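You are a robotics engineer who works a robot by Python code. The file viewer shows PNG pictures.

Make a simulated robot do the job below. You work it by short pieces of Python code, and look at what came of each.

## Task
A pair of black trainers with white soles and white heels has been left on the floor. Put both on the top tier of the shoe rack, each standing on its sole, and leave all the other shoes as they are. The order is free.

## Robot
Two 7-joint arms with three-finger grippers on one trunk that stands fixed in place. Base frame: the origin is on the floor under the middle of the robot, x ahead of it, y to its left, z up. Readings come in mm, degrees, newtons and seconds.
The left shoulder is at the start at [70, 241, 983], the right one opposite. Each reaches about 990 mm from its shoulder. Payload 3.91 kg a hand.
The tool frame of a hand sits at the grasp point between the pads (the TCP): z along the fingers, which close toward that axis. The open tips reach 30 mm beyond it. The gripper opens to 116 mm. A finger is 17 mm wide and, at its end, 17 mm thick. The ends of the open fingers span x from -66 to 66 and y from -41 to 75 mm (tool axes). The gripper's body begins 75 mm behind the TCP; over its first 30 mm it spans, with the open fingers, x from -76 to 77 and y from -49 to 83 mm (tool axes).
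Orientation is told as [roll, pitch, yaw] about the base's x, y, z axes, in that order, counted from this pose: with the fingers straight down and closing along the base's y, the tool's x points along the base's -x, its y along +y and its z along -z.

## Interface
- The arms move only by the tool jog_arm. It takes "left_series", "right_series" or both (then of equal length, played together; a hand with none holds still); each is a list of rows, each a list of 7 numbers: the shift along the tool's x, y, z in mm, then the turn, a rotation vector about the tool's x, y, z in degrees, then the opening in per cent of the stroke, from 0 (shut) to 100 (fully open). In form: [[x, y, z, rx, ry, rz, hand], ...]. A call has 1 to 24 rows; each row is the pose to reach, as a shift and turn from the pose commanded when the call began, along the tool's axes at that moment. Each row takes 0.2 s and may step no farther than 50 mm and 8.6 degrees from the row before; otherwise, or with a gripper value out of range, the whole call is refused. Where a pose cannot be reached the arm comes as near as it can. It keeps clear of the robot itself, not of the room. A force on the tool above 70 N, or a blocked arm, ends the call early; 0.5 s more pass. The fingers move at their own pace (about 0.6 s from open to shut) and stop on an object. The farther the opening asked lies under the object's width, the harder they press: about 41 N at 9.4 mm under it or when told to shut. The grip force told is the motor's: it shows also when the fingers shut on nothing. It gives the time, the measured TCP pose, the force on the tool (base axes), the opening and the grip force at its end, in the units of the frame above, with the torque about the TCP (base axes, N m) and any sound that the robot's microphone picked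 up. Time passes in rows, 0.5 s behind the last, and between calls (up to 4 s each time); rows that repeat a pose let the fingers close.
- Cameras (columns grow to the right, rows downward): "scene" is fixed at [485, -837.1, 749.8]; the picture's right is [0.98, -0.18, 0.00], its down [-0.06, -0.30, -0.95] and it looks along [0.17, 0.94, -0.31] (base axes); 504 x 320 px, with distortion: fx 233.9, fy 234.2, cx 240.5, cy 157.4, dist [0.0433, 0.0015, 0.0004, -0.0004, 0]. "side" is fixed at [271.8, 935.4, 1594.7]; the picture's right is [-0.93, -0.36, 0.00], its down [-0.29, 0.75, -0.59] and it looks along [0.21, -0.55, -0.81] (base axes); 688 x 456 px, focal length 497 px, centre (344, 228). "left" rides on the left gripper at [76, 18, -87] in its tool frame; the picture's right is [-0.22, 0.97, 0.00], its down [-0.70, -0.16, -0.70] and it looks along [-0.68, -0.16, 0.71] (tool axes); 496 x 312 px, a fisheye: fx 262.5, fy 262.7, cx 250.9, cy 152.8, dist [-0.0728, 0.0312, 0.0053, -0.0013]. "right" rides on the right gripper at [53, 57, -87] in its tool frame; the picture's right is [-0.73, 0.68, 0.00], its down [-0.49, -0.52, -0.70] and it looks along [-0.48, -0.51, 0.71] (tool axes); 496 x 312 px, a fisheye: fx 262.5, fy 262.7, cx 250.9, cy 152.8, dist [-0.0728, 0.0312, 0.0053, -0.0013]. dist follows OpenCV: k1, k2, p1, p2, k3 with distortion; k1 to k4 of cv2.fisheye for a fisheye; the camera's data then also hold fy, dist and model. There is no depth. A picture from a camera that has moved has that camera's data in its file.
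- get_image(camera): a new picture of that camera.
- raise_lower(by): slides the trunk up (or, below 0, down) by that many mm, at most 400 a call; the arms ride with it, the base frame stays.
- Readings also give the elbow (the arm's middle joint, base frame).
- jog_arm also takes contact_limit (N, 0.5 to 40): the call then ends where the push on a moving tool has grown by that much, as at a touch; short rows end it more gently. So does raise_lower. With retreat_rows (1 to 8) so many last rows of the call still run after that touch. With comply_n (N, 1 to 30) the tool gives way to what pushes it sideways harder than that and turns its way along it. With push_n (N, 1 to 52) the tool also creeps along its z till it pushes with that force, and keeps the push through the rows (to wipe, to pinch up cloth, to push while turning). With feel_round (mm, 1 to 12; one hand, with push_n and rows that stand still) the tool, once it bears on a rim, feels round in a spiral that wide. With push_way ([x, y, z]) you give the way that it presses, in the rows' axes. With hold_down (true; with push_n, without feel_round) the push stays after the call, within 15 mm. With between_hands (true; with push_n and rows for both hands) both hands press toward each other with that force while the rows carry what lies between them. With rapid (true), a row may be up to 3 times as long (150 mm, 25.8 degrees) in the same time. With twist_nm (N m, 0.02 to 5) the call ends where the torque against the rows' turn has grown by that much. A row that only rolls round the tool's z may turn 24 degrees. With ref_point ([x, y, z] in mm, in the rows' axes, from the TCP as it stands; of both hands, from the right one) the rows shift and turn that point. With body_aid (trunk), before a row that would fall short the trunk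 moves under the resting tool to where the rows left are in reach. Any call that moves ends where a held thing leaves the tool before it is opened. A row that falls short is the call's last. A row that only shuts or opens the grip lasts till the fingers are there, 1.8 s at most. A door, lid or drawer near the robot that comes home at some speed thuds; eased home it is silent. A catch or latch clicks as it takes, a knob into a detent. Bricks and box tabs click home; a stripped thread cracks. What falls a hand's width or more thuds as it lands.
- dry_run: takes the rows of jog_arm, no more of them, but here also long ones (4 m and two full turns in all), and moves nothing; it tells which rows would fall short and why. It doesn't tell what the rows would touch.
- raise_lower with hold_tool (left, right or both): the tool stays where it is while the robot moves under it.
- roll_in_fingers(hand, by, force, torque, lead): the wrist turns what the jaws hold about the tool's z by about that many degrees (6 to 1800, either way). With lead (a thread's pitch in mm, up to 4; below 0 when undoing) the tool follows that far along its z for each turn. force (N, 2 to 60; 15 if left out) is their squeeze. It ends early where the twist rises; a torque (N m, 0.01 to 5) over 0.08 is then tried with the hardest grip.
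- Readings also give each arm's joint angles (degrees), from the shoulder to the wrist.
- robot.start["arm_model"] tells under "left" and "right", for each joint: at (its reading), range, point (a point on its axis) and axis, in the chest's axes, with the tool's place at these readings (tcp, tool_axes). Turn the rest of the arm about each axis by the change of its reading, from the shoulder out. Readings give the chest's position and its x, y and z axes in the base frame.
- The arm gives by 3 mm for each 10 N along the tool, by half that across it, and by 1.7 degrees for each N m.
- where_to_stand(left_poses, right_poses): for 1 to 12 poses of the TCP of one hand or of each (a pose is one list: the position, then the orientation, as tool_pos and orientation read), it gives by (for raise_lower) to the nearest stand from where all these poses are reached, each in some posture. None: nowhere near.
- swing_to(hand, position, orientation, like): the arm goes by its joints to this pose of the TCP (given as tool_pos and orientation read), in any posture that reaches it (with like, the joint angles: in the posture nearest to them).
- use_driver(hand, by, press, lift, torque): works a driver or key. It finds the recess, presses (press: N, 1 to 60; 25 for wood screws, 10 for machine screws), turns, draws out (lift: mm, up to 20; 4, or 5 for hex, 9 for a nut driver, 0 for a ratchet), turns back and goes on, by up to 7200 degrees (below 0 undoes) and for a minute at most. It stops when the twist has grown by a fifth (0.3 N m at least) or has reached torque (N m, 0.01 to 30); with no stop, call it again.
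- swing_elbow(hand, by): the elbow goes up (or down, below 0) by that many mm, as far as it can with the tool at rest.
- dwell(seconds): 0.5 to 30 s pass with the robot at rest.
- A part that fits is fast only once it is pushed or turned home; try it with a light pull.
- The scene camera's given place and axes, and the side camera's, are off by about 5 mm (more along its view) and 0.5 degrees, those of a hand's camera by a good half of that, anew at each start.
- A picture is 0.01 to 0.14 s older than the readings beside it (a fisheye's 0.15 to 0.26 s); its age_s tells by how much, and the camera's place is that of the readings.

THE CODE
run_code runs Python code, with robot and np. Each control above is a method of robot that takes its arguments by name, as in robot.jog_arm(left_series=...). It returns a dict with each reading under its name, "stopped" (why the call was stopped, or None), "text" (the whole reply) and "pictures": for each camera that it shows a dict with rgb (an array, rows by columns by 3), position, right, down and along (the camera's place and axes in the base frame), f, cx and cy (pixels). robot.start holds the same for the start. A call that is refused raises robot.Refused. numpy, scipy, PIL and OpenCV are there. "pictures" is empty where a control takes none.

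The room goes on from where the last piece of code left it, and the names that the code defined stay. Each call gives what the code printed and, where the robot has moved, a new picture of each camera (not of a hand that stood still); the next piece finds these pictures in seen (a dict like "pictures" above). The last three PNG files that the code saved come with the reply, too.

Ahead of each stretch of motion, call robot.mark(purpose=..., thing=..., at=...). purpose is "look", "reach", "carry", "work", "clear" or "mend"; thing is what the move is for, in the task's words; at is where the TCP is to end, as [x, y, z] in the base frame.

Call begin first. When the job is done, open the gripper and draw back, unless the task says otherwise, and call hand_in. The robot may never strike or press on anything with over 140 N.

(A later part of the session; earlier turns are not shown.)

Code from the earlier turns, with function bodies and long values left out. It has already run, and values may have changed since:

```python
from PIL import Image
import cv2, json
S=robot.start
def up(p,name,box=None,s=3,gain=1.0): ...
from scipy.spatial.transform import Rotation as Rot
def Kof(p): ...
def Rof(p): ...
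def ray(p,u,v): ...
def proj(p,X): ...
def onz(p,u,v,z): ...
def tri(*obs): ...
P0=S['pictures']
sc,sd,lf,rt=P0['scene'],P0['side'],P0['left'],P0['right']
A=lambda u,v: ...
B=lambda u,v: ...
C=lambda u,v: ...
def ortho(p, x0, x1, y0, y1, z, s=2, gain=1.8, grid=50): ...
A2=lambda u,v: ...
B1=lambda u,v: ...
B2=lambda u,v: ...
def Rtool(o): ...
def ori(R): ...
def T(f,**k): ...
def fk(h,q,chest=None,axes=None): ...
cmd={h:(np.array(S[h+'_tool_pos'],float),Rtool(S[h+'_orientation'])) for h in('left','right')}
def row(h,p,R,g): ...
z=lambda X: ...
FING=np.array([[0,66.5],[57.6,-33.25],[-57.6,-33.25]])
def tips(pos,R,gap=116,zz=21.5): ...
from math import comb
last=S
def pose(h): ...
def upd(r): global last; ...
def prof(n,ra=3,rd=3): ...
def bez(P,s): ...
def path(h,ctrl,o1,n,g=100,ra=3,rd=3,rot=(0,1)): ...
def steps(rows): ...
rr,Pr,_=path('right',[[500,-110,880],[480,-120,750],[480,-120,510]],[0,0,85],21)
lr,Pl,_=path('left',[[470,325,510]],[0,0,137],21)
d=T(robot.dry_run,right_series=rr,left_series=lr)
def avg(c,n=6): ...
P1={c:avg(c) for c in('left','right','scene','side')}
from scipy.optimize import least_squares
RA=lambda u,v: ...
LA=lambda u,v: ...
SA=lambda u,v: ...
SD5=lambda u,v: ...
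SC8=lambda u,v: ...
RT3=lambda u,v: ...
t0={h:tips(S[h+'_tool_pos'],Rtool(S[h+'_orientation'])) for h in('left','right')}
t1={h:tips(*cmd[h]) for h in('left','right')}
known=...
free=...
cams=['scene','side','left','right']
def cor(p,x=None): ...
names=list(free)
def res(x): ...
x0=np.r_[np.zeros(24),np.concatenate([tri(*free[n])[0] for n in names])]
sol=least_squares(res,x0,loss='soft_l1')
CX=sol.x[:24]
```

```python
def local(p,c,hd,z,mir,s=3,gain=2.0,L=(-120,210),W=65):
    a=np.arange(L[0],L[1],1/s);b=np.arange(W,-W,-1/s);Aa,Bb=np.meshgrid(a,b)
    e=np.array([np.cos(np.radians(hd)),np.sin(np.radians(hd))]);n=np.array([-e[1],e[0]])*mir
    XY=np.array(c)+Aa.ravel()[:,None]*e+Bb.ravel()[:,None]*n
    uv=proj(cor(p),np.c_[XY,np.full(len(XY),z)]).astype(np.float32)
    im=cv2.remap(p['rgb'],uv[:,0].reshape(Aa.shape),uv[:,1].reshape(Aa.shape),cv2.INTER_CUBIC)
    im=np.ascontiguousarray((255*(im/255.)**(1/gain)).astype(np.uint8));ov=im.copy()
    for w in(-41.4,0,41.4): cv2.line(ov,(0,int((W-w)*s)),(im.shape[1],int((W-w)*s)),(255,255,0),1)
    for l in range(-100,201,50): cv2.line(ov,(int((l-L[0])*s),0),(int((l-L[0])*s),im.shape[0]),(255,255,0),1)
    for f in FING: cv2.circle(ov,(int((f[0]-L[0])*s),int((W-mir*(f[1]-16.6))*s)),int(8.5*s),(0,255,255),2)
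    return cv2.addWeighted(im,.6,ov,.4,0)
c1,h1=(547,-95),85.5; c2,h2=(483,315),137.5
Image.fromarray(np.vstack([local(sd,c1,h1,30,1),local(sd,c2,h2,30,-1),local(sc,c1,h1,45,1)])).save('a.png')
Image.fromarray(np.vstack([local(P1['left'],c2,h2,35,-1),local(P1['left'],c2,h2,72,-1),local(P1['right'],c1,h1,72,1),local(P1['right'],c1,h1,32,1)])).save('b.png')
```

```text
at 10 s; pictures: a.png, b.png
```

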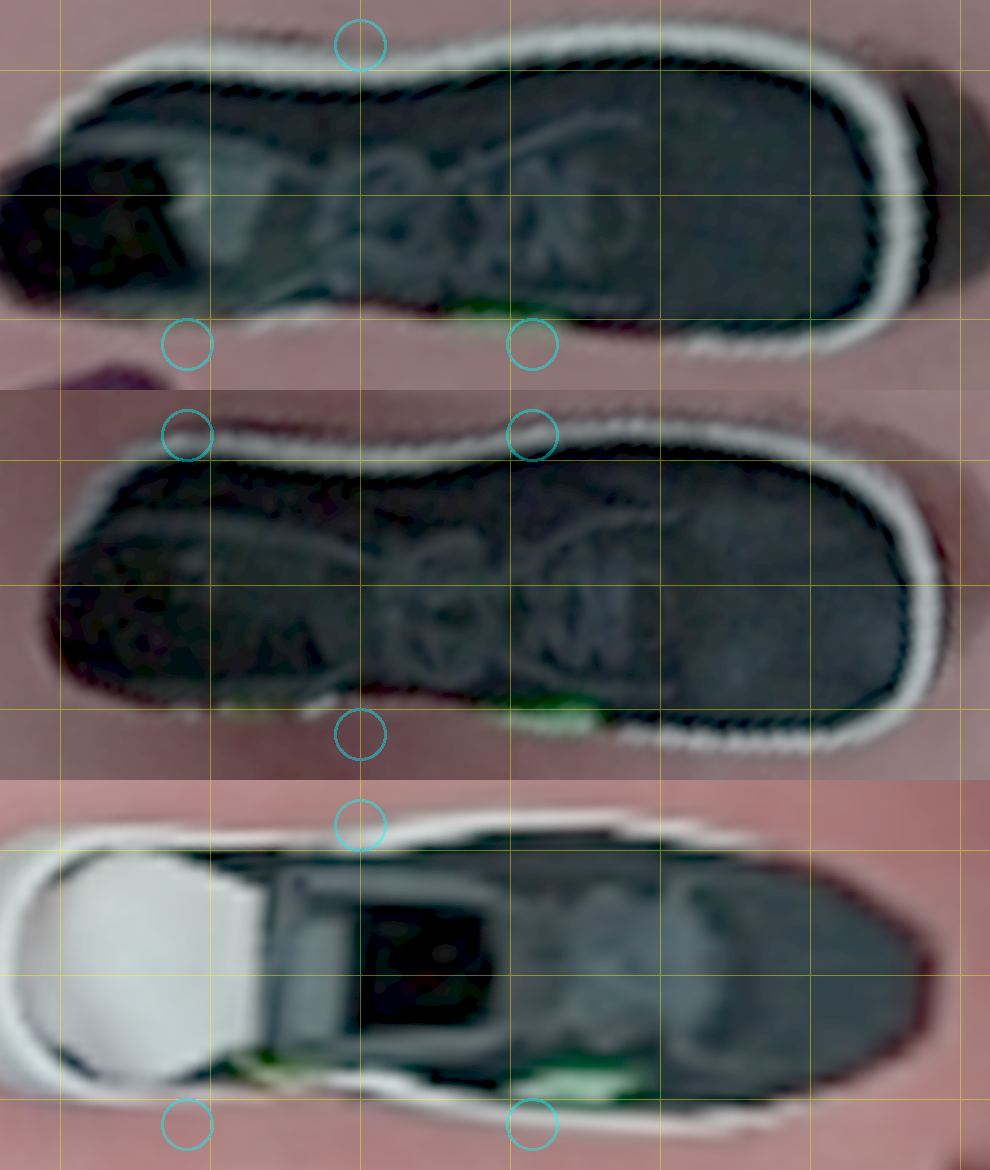

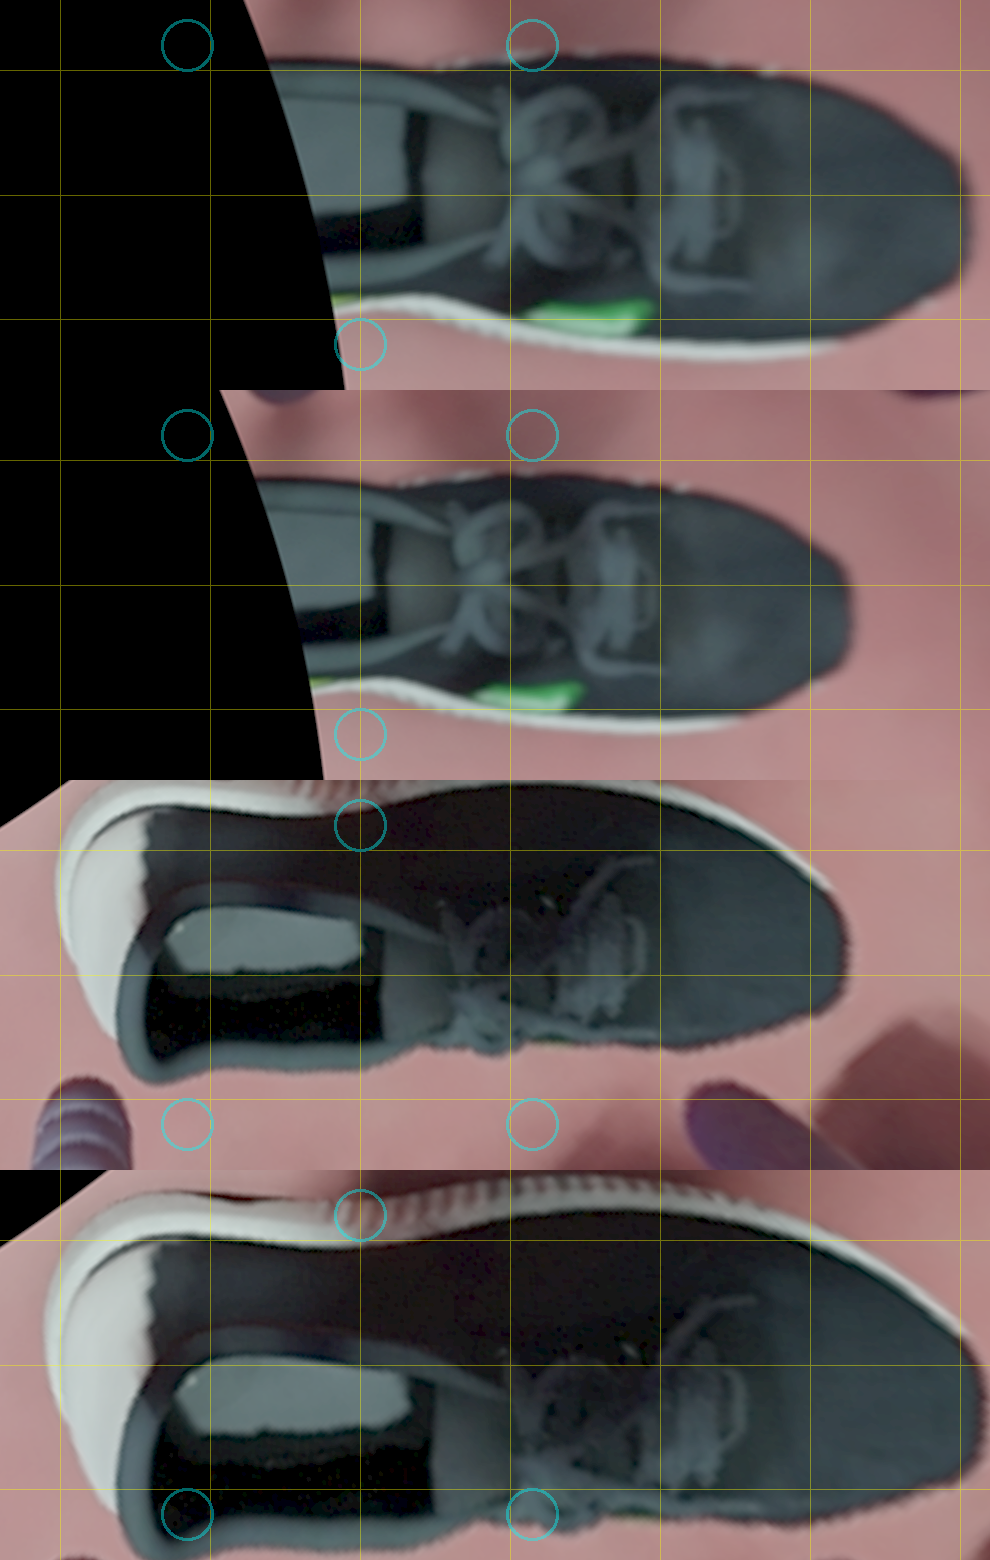

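```python
def grasp(c,hd,shift):
    n=np.array([-np.sin(np.radians(hd)),np.cos(np.radians(hd))]);return np.array(c)+n*(shift-16.6)
g1=grasp(c1,h1,1.5);g2=grasp(c2,h2,-2.5);print(g1,g2)
rr,Pr,_=path('right',[[545,-100,178],[*g1,162],[*g1,105]],[0,0,h1],11)
lr,Pl,_=path('left',[[*g2,170],[*g2,150],[*g2,105]],[0,0,h2],11)
print(Pr)
robot.mark(purpose='reach',thing='pair of black trainers',at=[float(g1[0]),float(g1[1]),70])
upd(robot.jog_arm(right_series=rr,left_series=lr))
P2={c:dict(avg(c,4),n=c) for c in('left','right','scene')}
Image.fromarray(np.vstack([local(P2['left'],c2,h2,40,-1),local(P2['left'],c2,h2,72,-1),local(P2['right'],c1,h1,72,1),local(P2['right'],c1,h1,32,1)])).save('a.png')
up(np.vstack([P2['left']['rgb'],P2['right']['rgb']]),'b.png',None,2,2.0)
up(P2['scene'],'c.png',(160,120,290,310),7,1.7)
```

```text
[562.1 -96.2] [495.9 329.1]
[[ 482.7 -118.2  192.5]
 [ 490.9 -115.8  190.5]
 [ 503.  -112.3  187.1]
 [ 518.9 -107.8  181.4]
 [ 534.1 -103.6  173.8]
 [ 547.1 -100.   162.8]
 [ 555.9  -97.7  148. ]
 [ 560.4  -96.6  131.1]
 [ 561.7  -96.3  118.1]
 [ 562.   -96.2  109.4]
 [ 562.1  -96.2  105. ]]
t: 12.3
left_tool_pos: [496.6, 329.1, 104.6]
left_orientation: [0.4, 0.0, 137.5]
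left_contact_force: [0.3, -0.8, -0.6]
left_torque: [-0.02, 0.01, -0.02]
left_finger_gap: 116.0
left_finger_force: 0.0
left_joint angles: [101.1, -3.8, -15.3, 98.0, 82.8, -18.8, 65.3]
left_elbow: [440.9, 226.6, 702.0]
right_tool_pos: [562.6, -98.0, 103.9]
right_orientation: [0.2, -0.3, 85.5]
right_contact_force: [0.2, -0.4, 0.0]
right_torque: [-0.02, 0.0, 0.0]
right_finger_gap: 115.9
right_finger_force: 0.1
right_joint angles: [98.8, -5.3, 14.2, 83.7, -35.2, -23.1, -33.0]
right_elbow: [438.8, -198.8, 690.7]
left joints allow a turn about the tool's z of: [360.0, -100.0]
right joints allow a turn about the tool's z of: [260.0, -160.0]
trunk travel left (down, up): [-200.0, 640.0]
chest position: [3.1, 0.1, 663.8]
chest axes: [[1.0, 0.0, -0.0046], [0.0, 1.0, -0.0006], [0.0046, 0.0006, 1.0]]
at 12 s; pictures: scene, right, left, side, a.png, b.png, c.png
```

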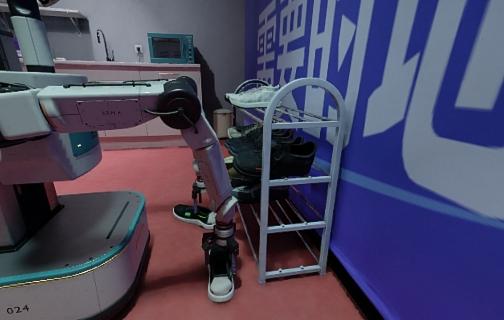

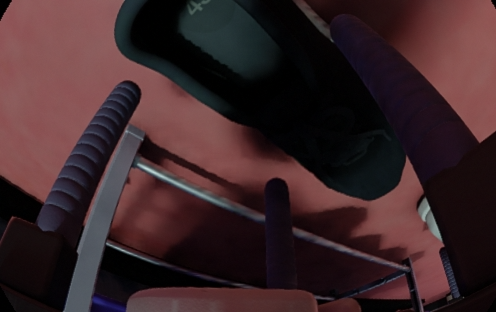

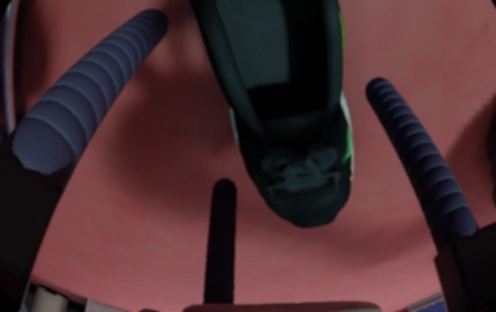

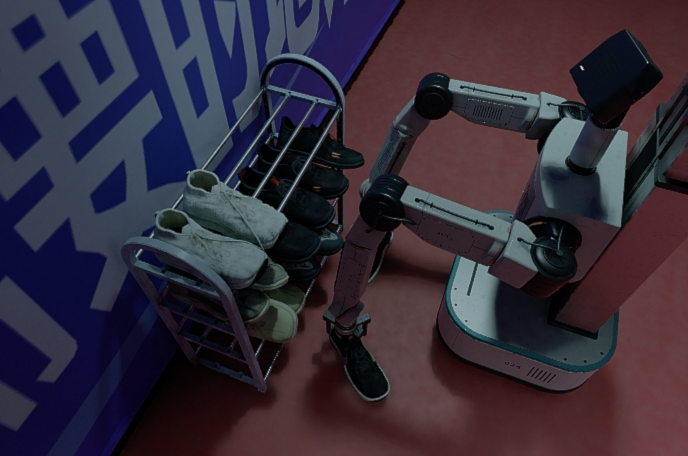

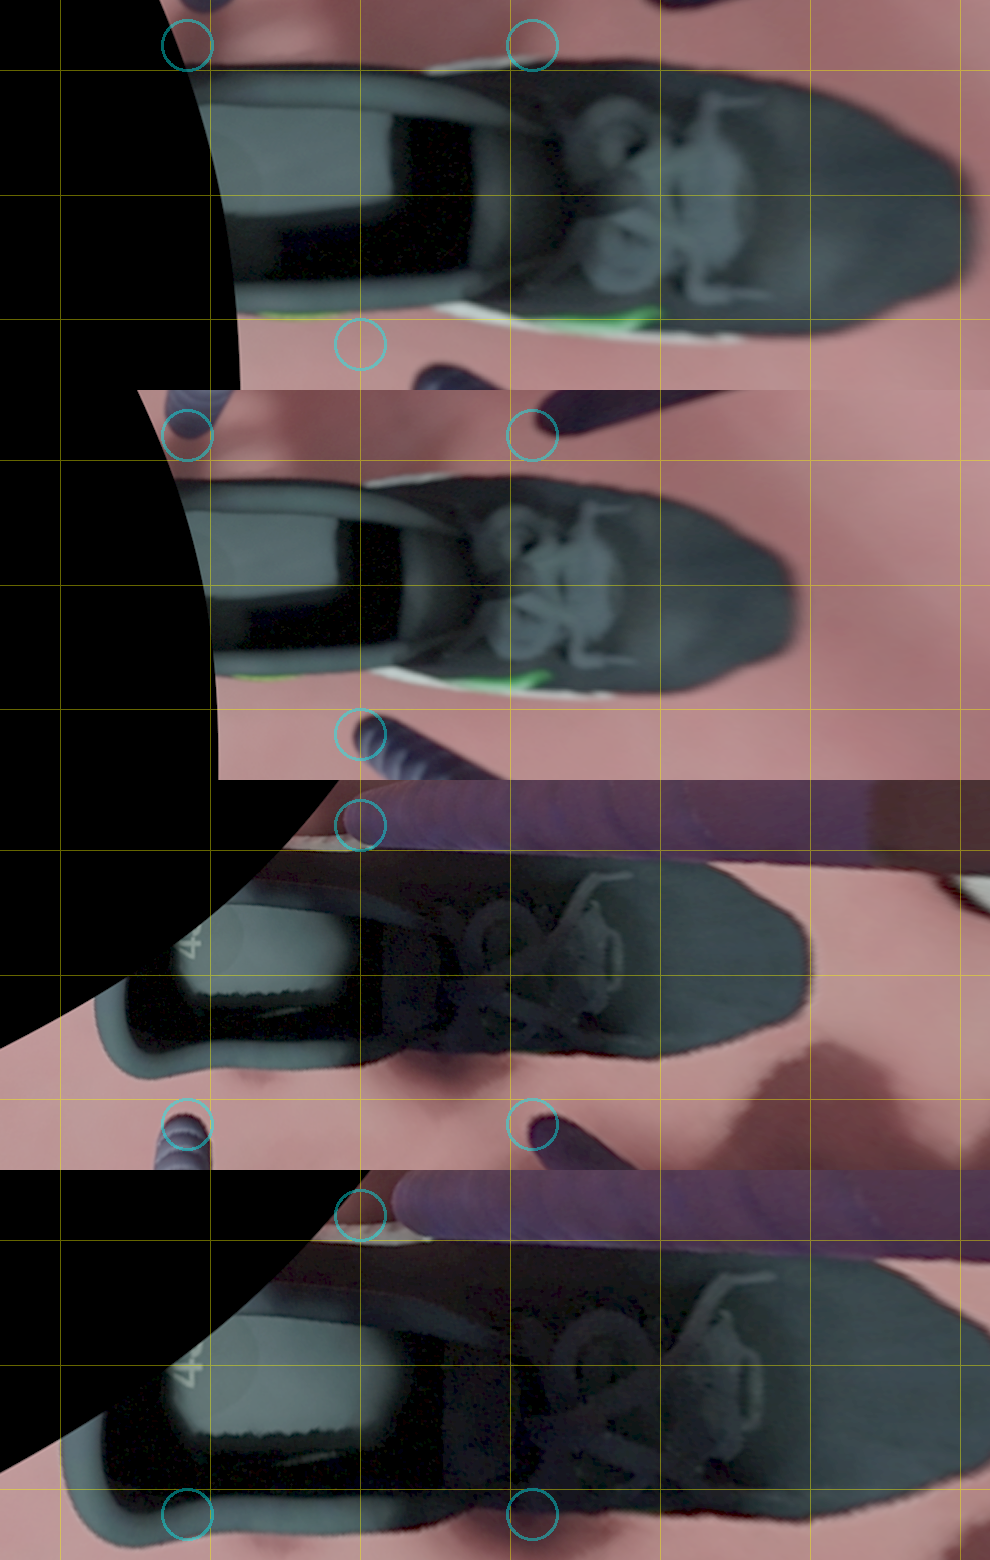

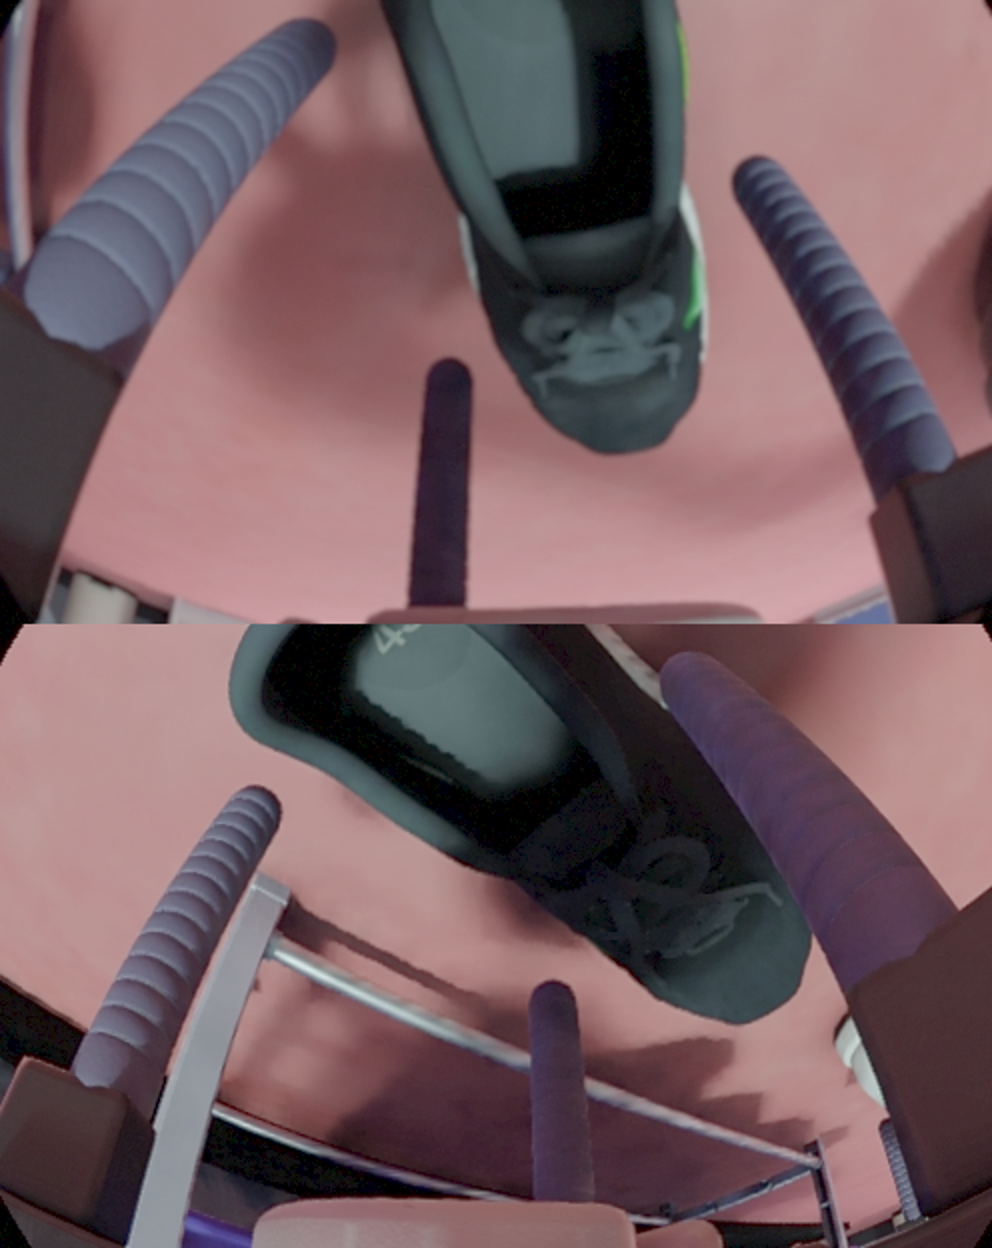

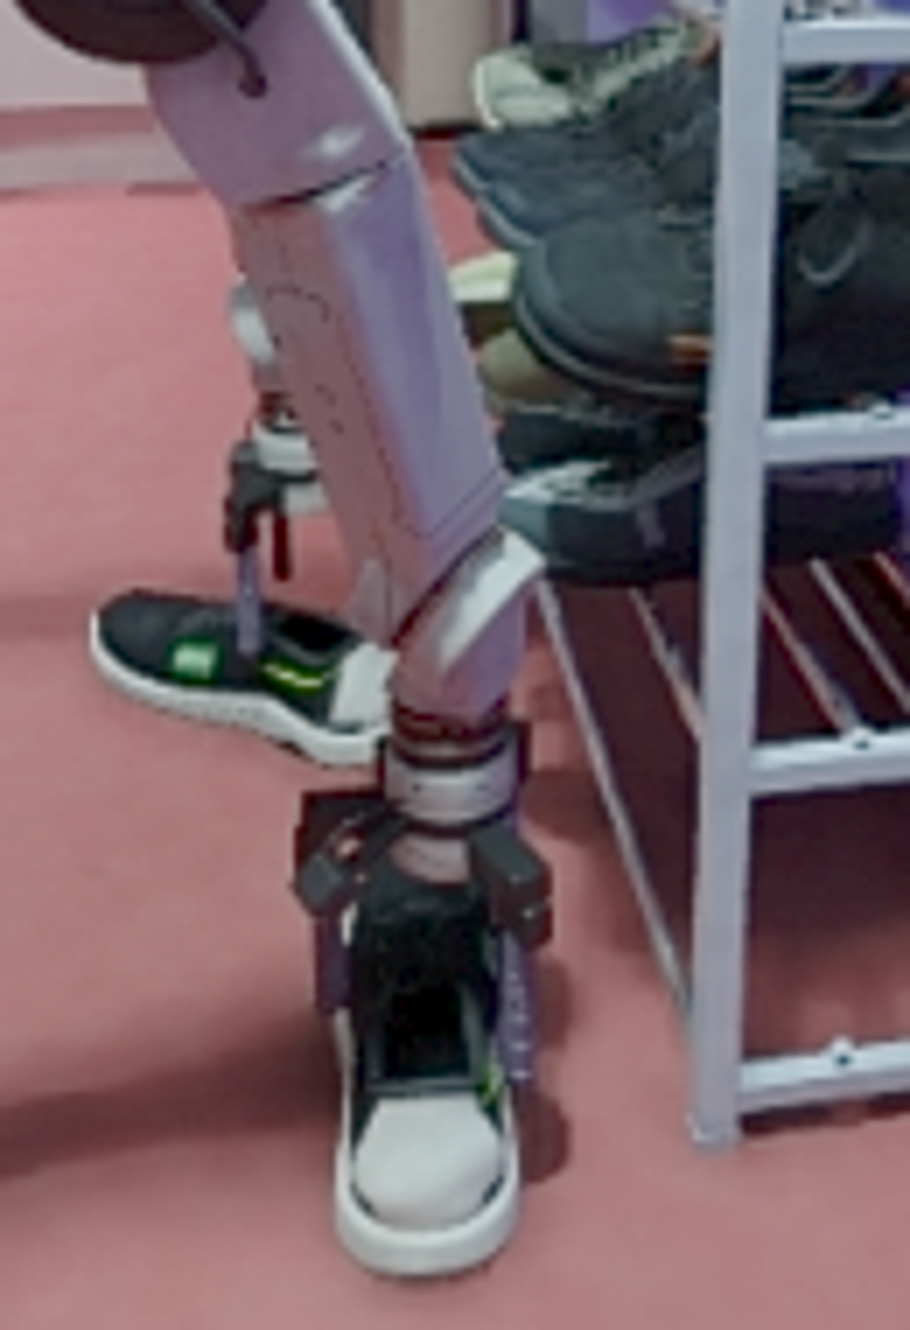

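```python
rr,Pr,_=path('right',[[g1[0]-0.5,g1[1],68]],[0,0,h1],8,ra=1,rd=1)
lr,Pl,_=path('left',[[g2[0],g2[1],68]],[0,0,h2],8,ra=1,rd=1)
upd(robot.jog_arm(right_series=rr,left_series=lr,contact_limit=8))
if cmd['right'][0][2]<75 and cmd['left'][0][2]<75:
    upd(robot.jog_arm(right_series=[[0,0,0,0,0,0,0]]*2,left_series=[[0,0,0,0,0,0,0]]*2))
P3={c:dict(avg(c,4),n=c) for c in('left','right','scene')}
up(np.vstack([P3['left']['rgb'],P3['right']['rgb']]),'b.png',None,2,2.0)
up(P3['scene'],'c.png',(160,170,290,310),7,1.7)
```

```text
t: 14.7
left_tool_pos: [497.3, 328.9, 69.6]
left_orientation: [-0.1, -0.2, 137.9]
left_contact_force: [0.1, -0.1, 0.5]
left_torque: [-0.01, -0.01, -0.04]
left_finger_gap: 116.0
left_finger_force: 0.1
left_joint angles: [96.0, -2.5, -14.2, 93.2, 82.9, -16.6, 64.7]
left_elbow: [442.0, 232.9, 674.4]
right_tool_pos: [560.0, -95.3, 69.3]
right_orientation: [-0.2, 0.0, 85.4]
right_contact_force: [1.0, -0.7, 0.3]
right_torque: [-0.01, -0.09, -0.07]
right_finger_gap: 115.9
right_finger_force: 0.1
right_joint angles: [93.8, -6.6, 12.8, 78.9, -35.6, -21.8, -32.9]
right_elbow: [436.5, -185.3, 660.5]
left joints allow a turn about the tool's z of: [360.0, -110.0]
right joints allow a turn about the tool's z of: [260.0, -160.0]
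trunk travel left (down, up): [-201.0, 639.0]
chest position: [3.1, 0.1, 663.8]
chest axes: [[1.0, 0.0, -0.0046], [0.0, 1.0, -0.0006], [0.0046, 0.0006, 1.0]]
stopped in row 8 (right hand): the force on the tool changed by as much as was asked; the commanded pose now lies on the row's line, as far along as the tool got
t: 16.0
left_tool_pos: [497.6, 329.0, 69.7]
left_orientation: [-0.2, 0.1, 138.0]
left_contact_force: [-1.7, -0.9, 6.1]
left_mean force: [-1.31, 0.06, 0.91]
left_torque: [0.69, 0.51, 0.21]
left_finger_gap: 103.4
left_finger_force: 40.5
left_joint angles: [96.2, -1.8, -13.5, 93.4, 83.5, -15.7, 63.2]
left_elbow: [440.7, 237.0, 671.7]
right_tool_pos: [560.2, -94.4, 70.3]
right_orientation: [0.1, 0.2, 85.3]
right_contact_force: [2.3, -1.0, 1.5]
right_mean force: [1.59, -0.36, 1.68]
right_torque: [-0.01, -0.05, -0.13]
right_finger_gap: 105.7
right_finger_force: 38.1
right_joint angles: [93.8, -6.6, 13.0, 78.7, -35.3, -22.6, -33.0]
right_elbow: [436.5, -185.3, 660.5]
left joints allow a turn about the tool's z of: [360.0, -110.0]
right joints allow a turn about the tool's z of: [260.0, -160.0]
trunk travel left (down, up): [-201.0, 639.0]
chest position: [3.0, 0.2, 663.8]
chest axes: [[1.0, 0.0, -0.0044], [0.0, 1.0, -0.0007], [0.0044, 0.0007, 1.0]]
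at 16 s; pictures: scene, right, left, side, b.png, c.png
```

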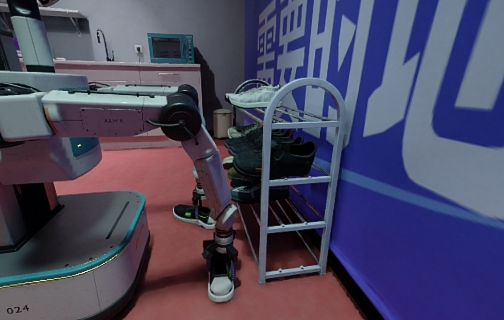

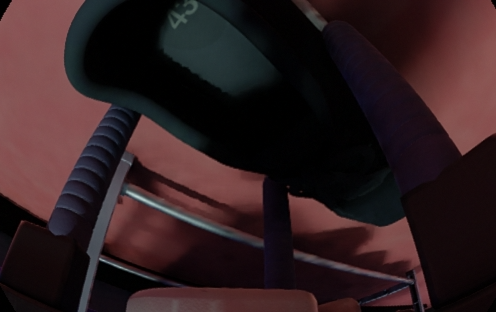

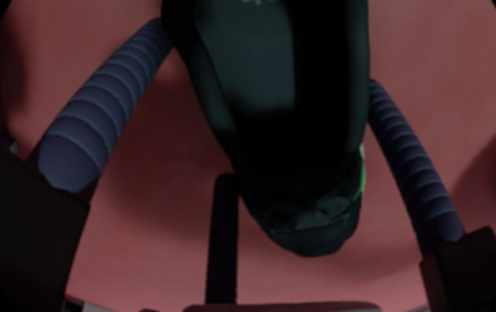

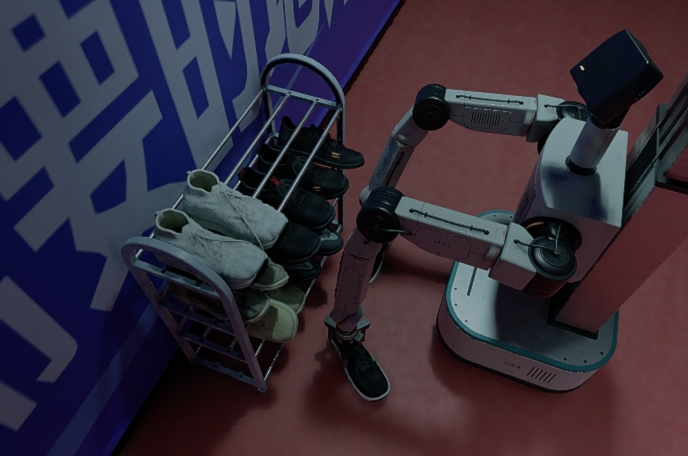

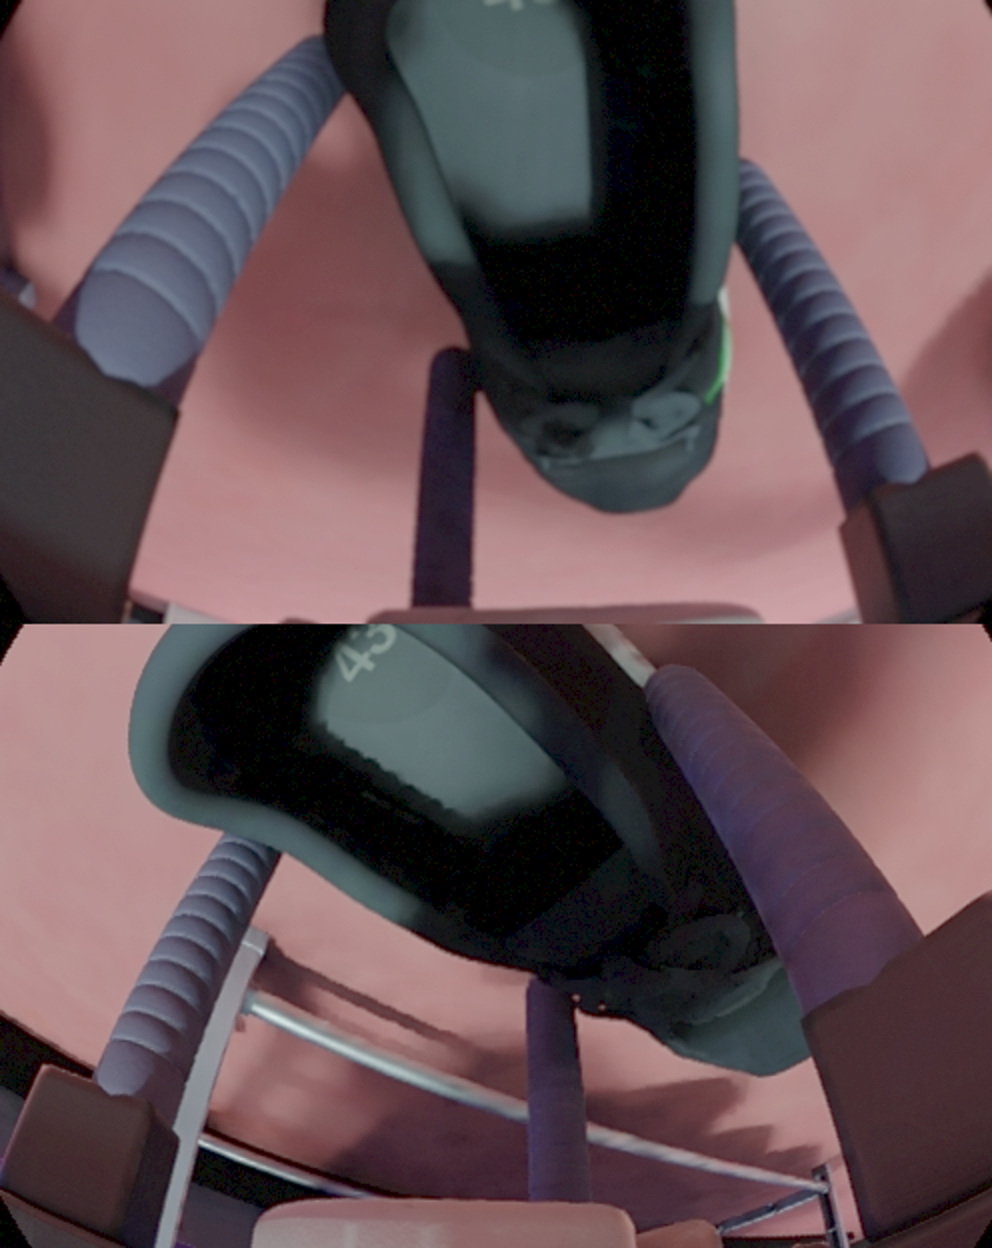

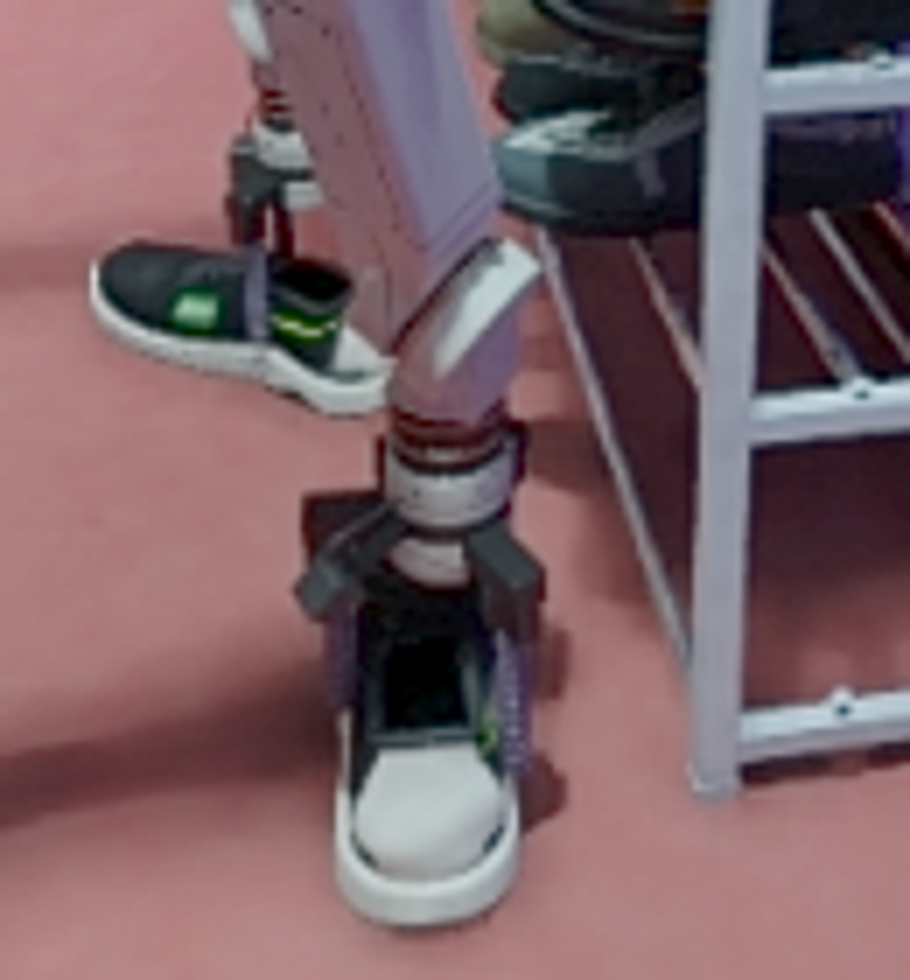

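```python
G={h:cmd[h] for h in cmd}
robot.mark(purpose='carry',thing='pair of black trainers',at=[775,-10,692])
rr,Pr,_=path('right',[[560,-95,105],[530,-97,125],[480,-100,140]],[0,0,h1],11,g=0,ra=5)
lr,Pl,_=path('left',[[497,329,105],[485,325,125],[465,315,140]],[0,0,h2-4],11,g=0,ra=5,rot=(.3,1))
upd(robot.jog_arm(right_series=rr,left_series=lr))
P4={c:dict(avg(c,2),n=c) for c in('left','right','scene')}
up(np.hstack([np.vstack([P['left']['rgb'],P['right']['rgb']]) for P in (P3,P4)]),'b.png',None,2,2.0)
up(P4['scene'],'c.png',(150,160,280,300),7,1.7)
```

```text
t: 20.1
left_tool_pos: [464.8, 314.6, 138.9]
left_orientation: [0.1, -0.1, 133.2]
left_contact_force: [0.0, 0.4, -2.6]
left_torque: [-0.08, -0.14, 0.03]
left_finger_gap: 103.4
left_finger_force: 39.6
left_joint angles: [108.8, 2.7, -8.4, 108.1, 86.4, -8.2, 45.7]
left_elbow: [432.6, 262.6, 754.1]
right_tool_pos: [481.2, -100.6, 139.8]
right_orientation: [0.0, -0.1, 85.4]
right_contact_force: [-1.1, -0.8, -2.4]
right_torque: [-0.08, -0.12, -0.01]
right_finger_gap: 99.7
right_finger_force: 39.8
right_joint angles: [109.0, -13.6, 9.3, 102.8, -37.3, -8.0, -28.6]
right_elbow: [417.5, -150.8, 751.8]
left joints allow a turn about the tool's z of: [360.0, -210.0]
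right joints allow a turn about the tool's z of: [160.0, -180.0]
trunk travel left (down, up): [-201.0, 639.0]
chest position: [3.0, 0.3, 663.9]
chest axes: [[1.0, 0.0, -0.0045], [0.0, 1.0, -0.0009], [0.0045, 0.0009, 1.0]]
at 20 s; pictures: scene, right, left, side, b.png, c.png
```

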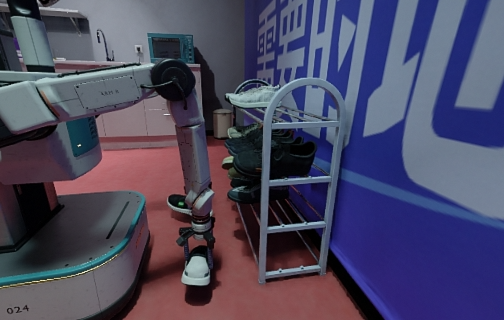

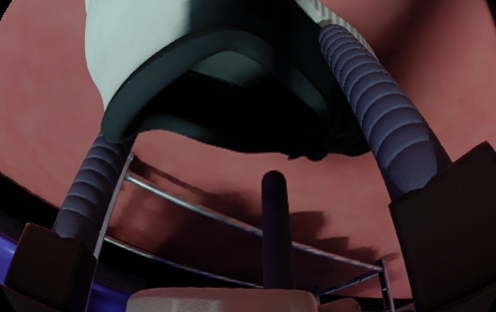

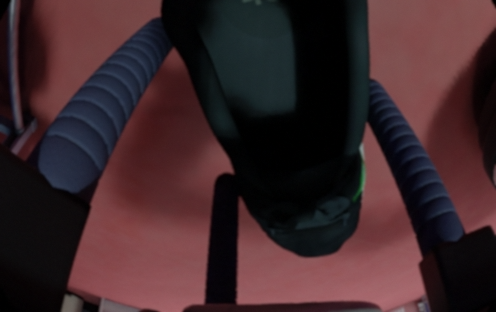

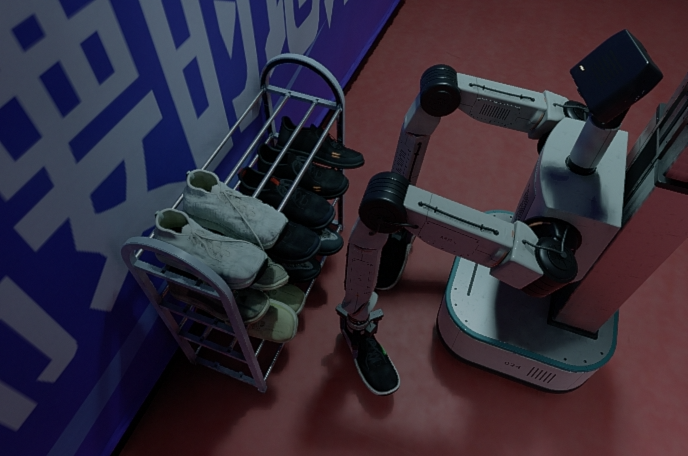

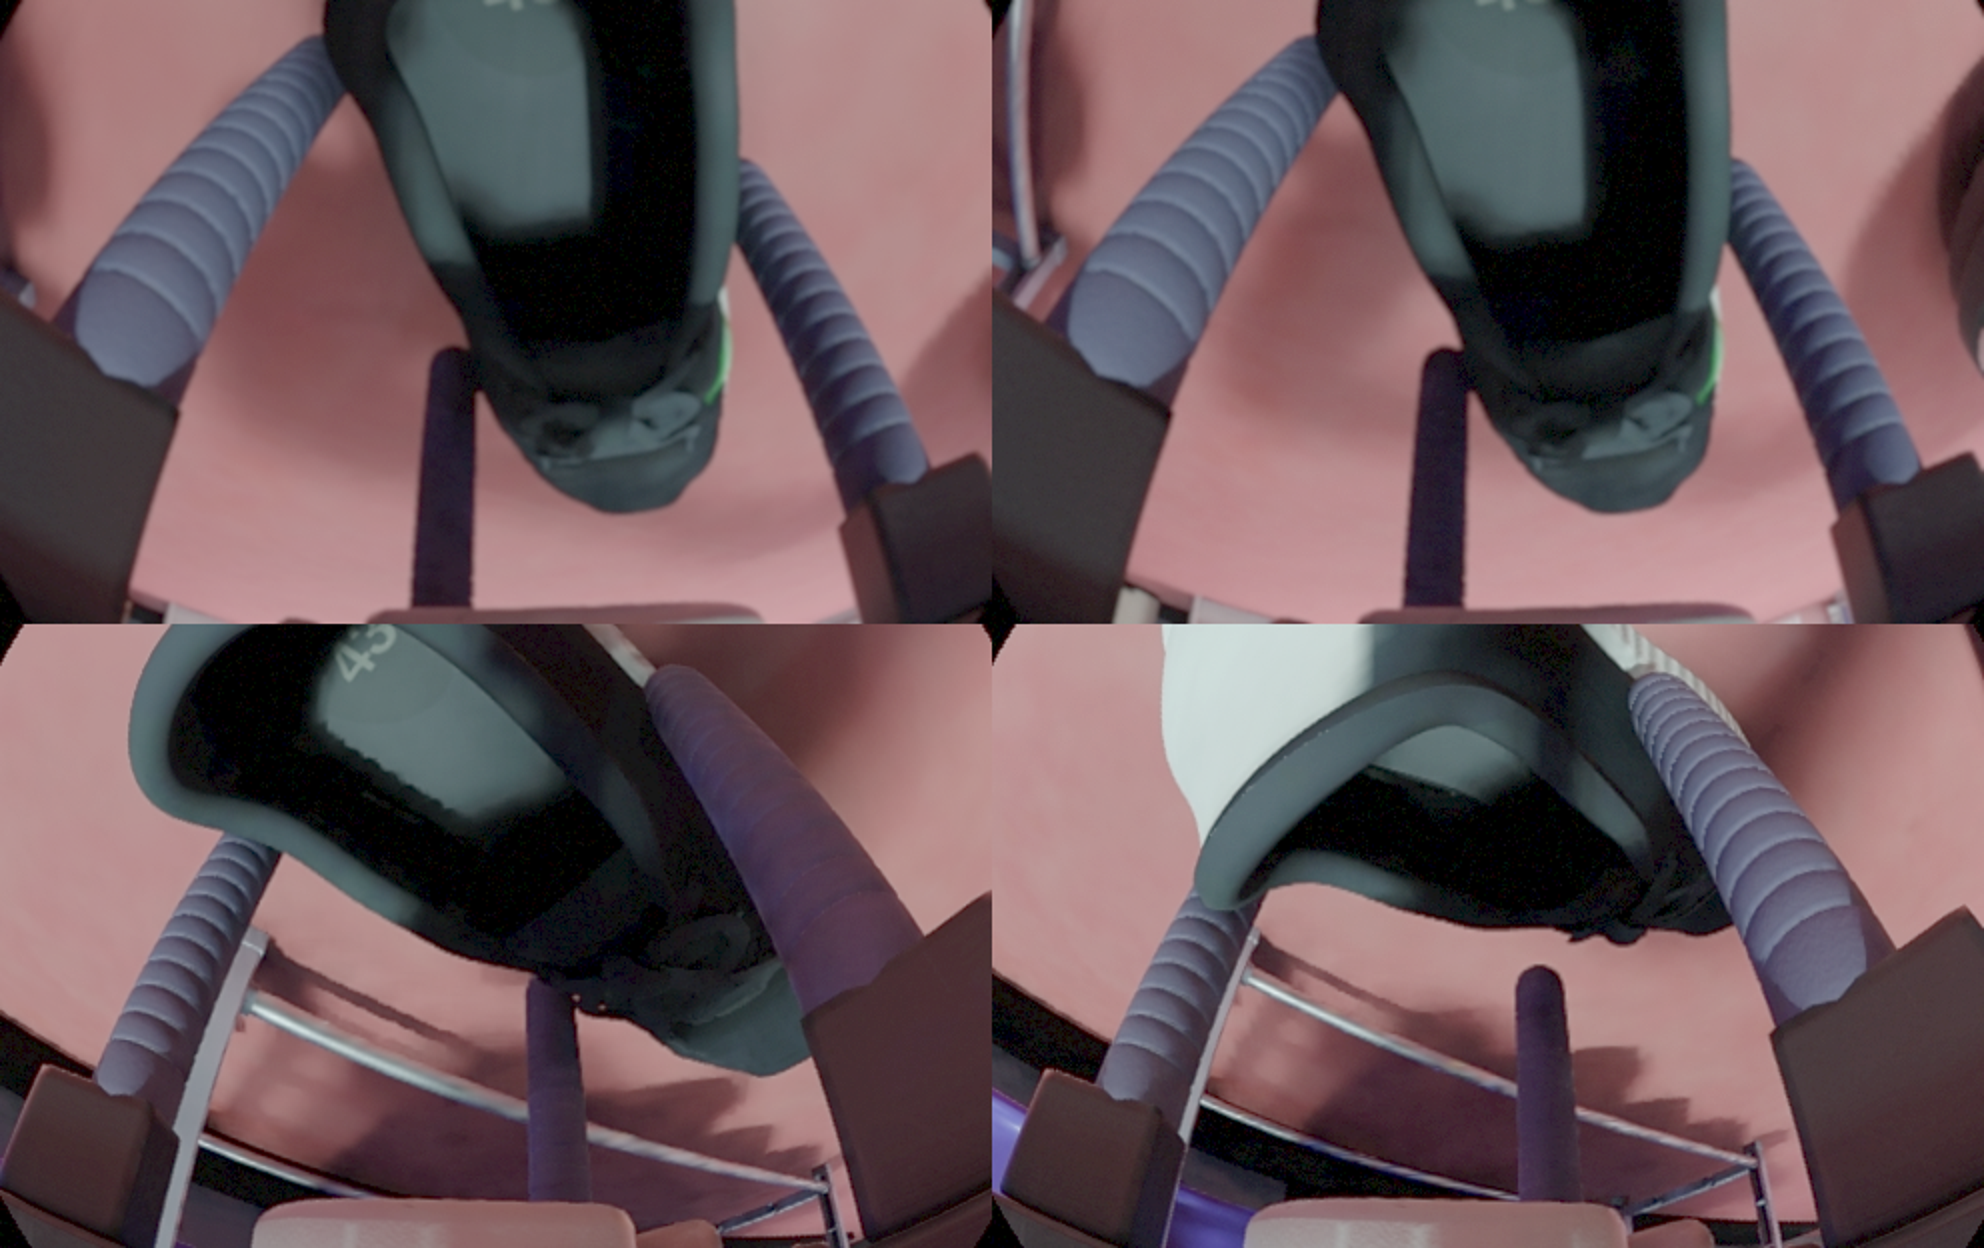

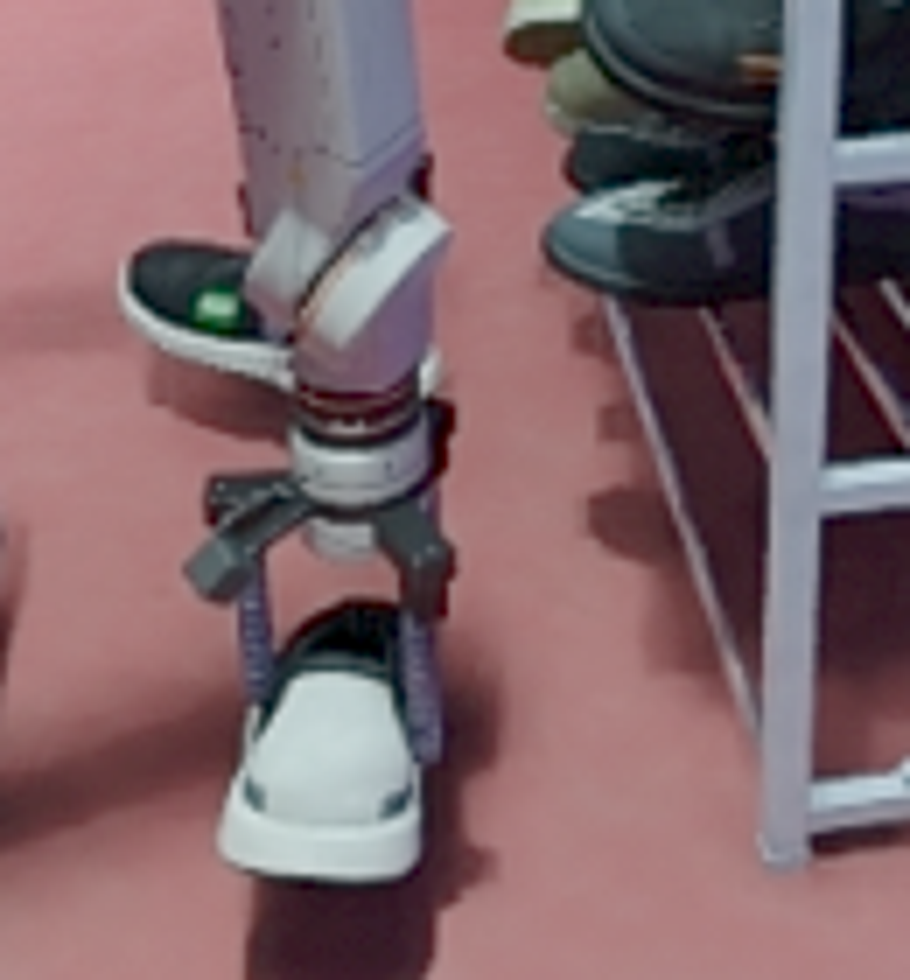

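```python
P4['side']=dict(avg('side',6),n='side')
up(P4['side'],'a.png',(340,190,450,310),9,2.2)
p,R=cmd['right'];t=tips(p,R,99.7);print(t)
# shoe model points in its frame (along, medial, z), origin c1
M=np.array([[-103,0,5],[-90,30,0],[-90,-30,0],[-60,47,0],[-60,-42,0],[90,53,0],[90,-50,0],[150,40,8],[150,-48,8],[188,0,22],[190,0,38],[-80,0,92]],float)
def W(M,c,hd):
    return Rot.from_euler('z',hd,degrees=True).apply(M)+[c[0],c[1],0]
X=(W(M,c1,h1)-G['right'][0])@G['right'][1]@R.T+p
ax=t[0]-t[1];ax/=np.linalg.norm(ax)
for a in (0,20,25,30,35,40):
    Y=Rot.from_rotvec(ax*np.radians(a)).apply(X-t[1])+t[1]
    print(a,Y[:,2],Y[10],(proj(cor(sd),Y[10])-[340,190]+.5)*9,(proj(cor(sc),Y[[0,11]])-[150,160]+.5).ravel()*7,proj(cor(P4['right']),Y[11]))
```

```text
[[ 423.   -95.9  118.3]
 [ 506.2 -153.3  118.2]
 [ 514.3  -52.5  118.4]]
0 [ 73.9  68.9  69.1  69.1  69.2  69.8  70.   78.2  78.3  92.5 108.5 161. ] [482.6  88.4 108.5] [[319.2 807. ]] [341.8 918.5 335.8 733. ] [[75.7 33.9]]
20 [ 99.7  96.3  86.1  90.5  75.3  47.9  30.4  35.8  20.8  31.1  45.6 174.9] [474.3  76.4  45.6] [[340.5 870. ]] [325.7 893.6 355.  684.4] [[ 80.6 100.5]]
25 [106.6 103.7  91.1  96.5  77.7  43.7  22.   26.6   8.   17.2  31.  177.4] [470.3  70.7  31. ] [[352.5 879.6]] [323.3 884.  360.6 673.4] [[ 86.  118.5]]
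30 [113.6 111.2  96.2 102.7  80.4  40.   14.3  18.1  -3.9   4.   17.  179.4] [465.7  63.9  17. ] [[367.  886.8]] [321.7 873.1 366.4 662.9] [[ 92.9 135.9]]
35 [120.7 118.8 101.6 108.9  83.4  37.    7.4  10.3 -15.   -8.3   3.8 180.9] [460.3  56.1   3.8] [[383.8 891.4]] [320.8 861.  372.4 653.1] [[101.1 152.3]]
40 [127.7 126.3 107.  115.3  86.6  34.5   1.3   3.4 -25.  -19.7  -8.5 182. ] [454.3  47.5  -8.5] [[402.6 893.6]] [320.7 848.  378.4 644.1] [[110.2 167.1]]
at 20 s; pictures: a.png
```

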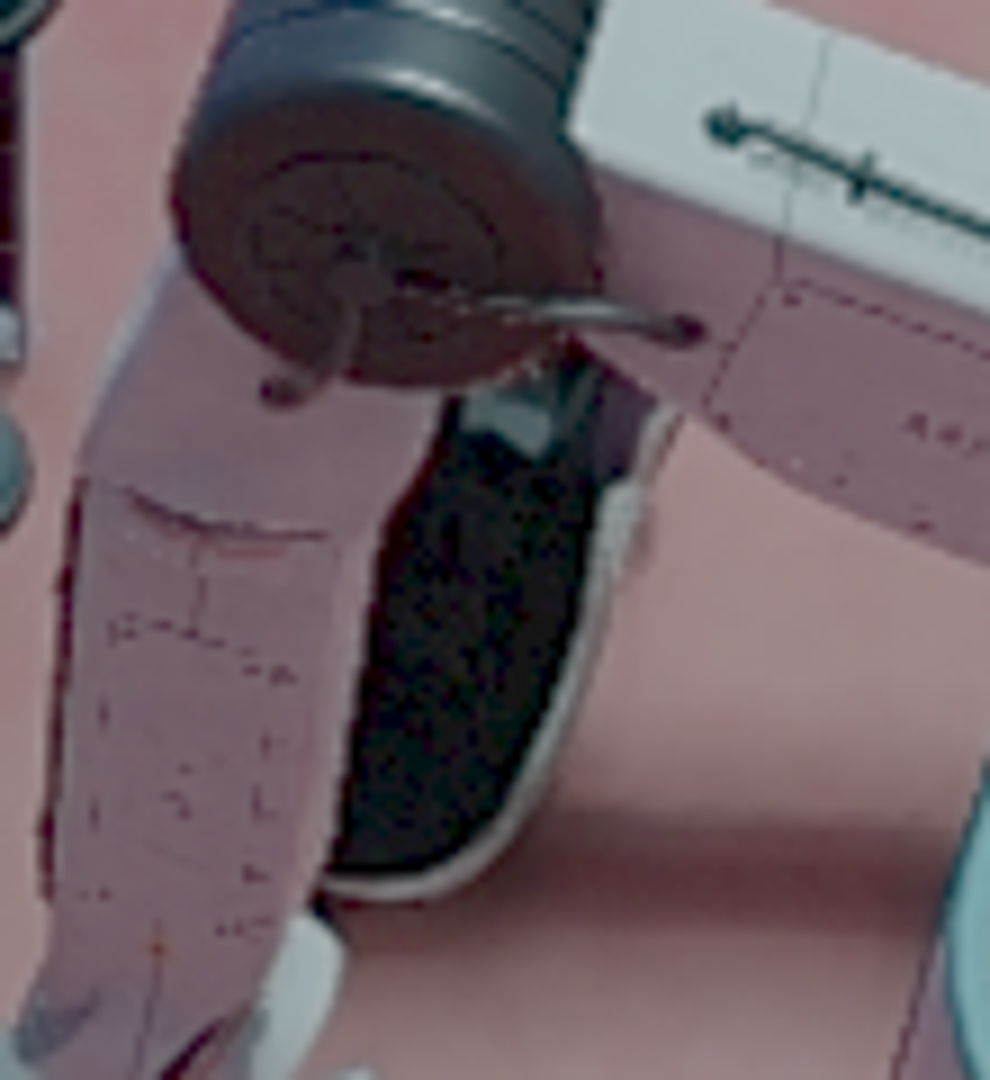

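```python
robot.mark(purpose='mend',thing='black trainer',at=[478,-110,73])
rr,Pr,_=path('right',[[478,-110,73]],[0,0,h1],14,g=0,ra=1,rd=1)
upd(robot.jog_arm(right_series=rr,contact_limit=10))
if cmd['right'][0][2]<83:
    upd(robot.jog_arm(right_series=[[0,0,0,0,0,0,100]]))
P5={c:dict(avg(c,4),n=c) for c in('right','scene','side')}
up(P5['right'],'b.png',None,2,2.0)
up(P5['scene'],'c.png',(150,170,280,315),7,1.7)
up(P5['side'],'a.png',(340,190,450,310),7,2.2)
```

```text
t: 23.3
left_tool_pos: [466.3, 315.6, 139.7]
left_orientation: [0.1, -0.1, 133.3]
left_contact_force: [-1.5, -0.1, -2.5]
left_torque: [-0.06, -0.12, 0.0]
left_finger_gap: 103.4
left_finger_force: 39.4
left_joint angles: [108.9, 2.6, -8.6, 108.1, 85.7, -8.5, 46.8]
left_elbow: [432.0, 264.6, 753.9]
right_tool_pos: [478.5, -107.9, 88.3]
right_orientation: [0.3, -0.5, 85.8]
right_contact_force: [0.5, -0.6, -0.4]
right_torque: [0.11, 0.09, -0.02]
right_finger_gap: 99.4
right_finger_force: 37.8
right_joint angles: [101.3, -14.0, 6.4, 97.1, -38.6, -5.5, -29.6]
right_elbow: [426.8, -147.1, 701.3]
right joints allow a turn about the tool's z of: [300.0, -180.0]
trunk travel left (down, up): [-201.0, 639.0]
chest position: [3.0, 0.3, 663.5]
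chest axes: [[1.0, 0.0002, -0.0046], [-0.0002, 1.0, -0.0008], [0.0046, 0.0008, 1.0]]
stopped in row 13 (right hand): the force on the tool changed by as much as was asked; the commanded pose now lies on the row's line, as far along as the tool got
at 23 s; pictures: scene, right, side, b.png, c.png, a.png
```

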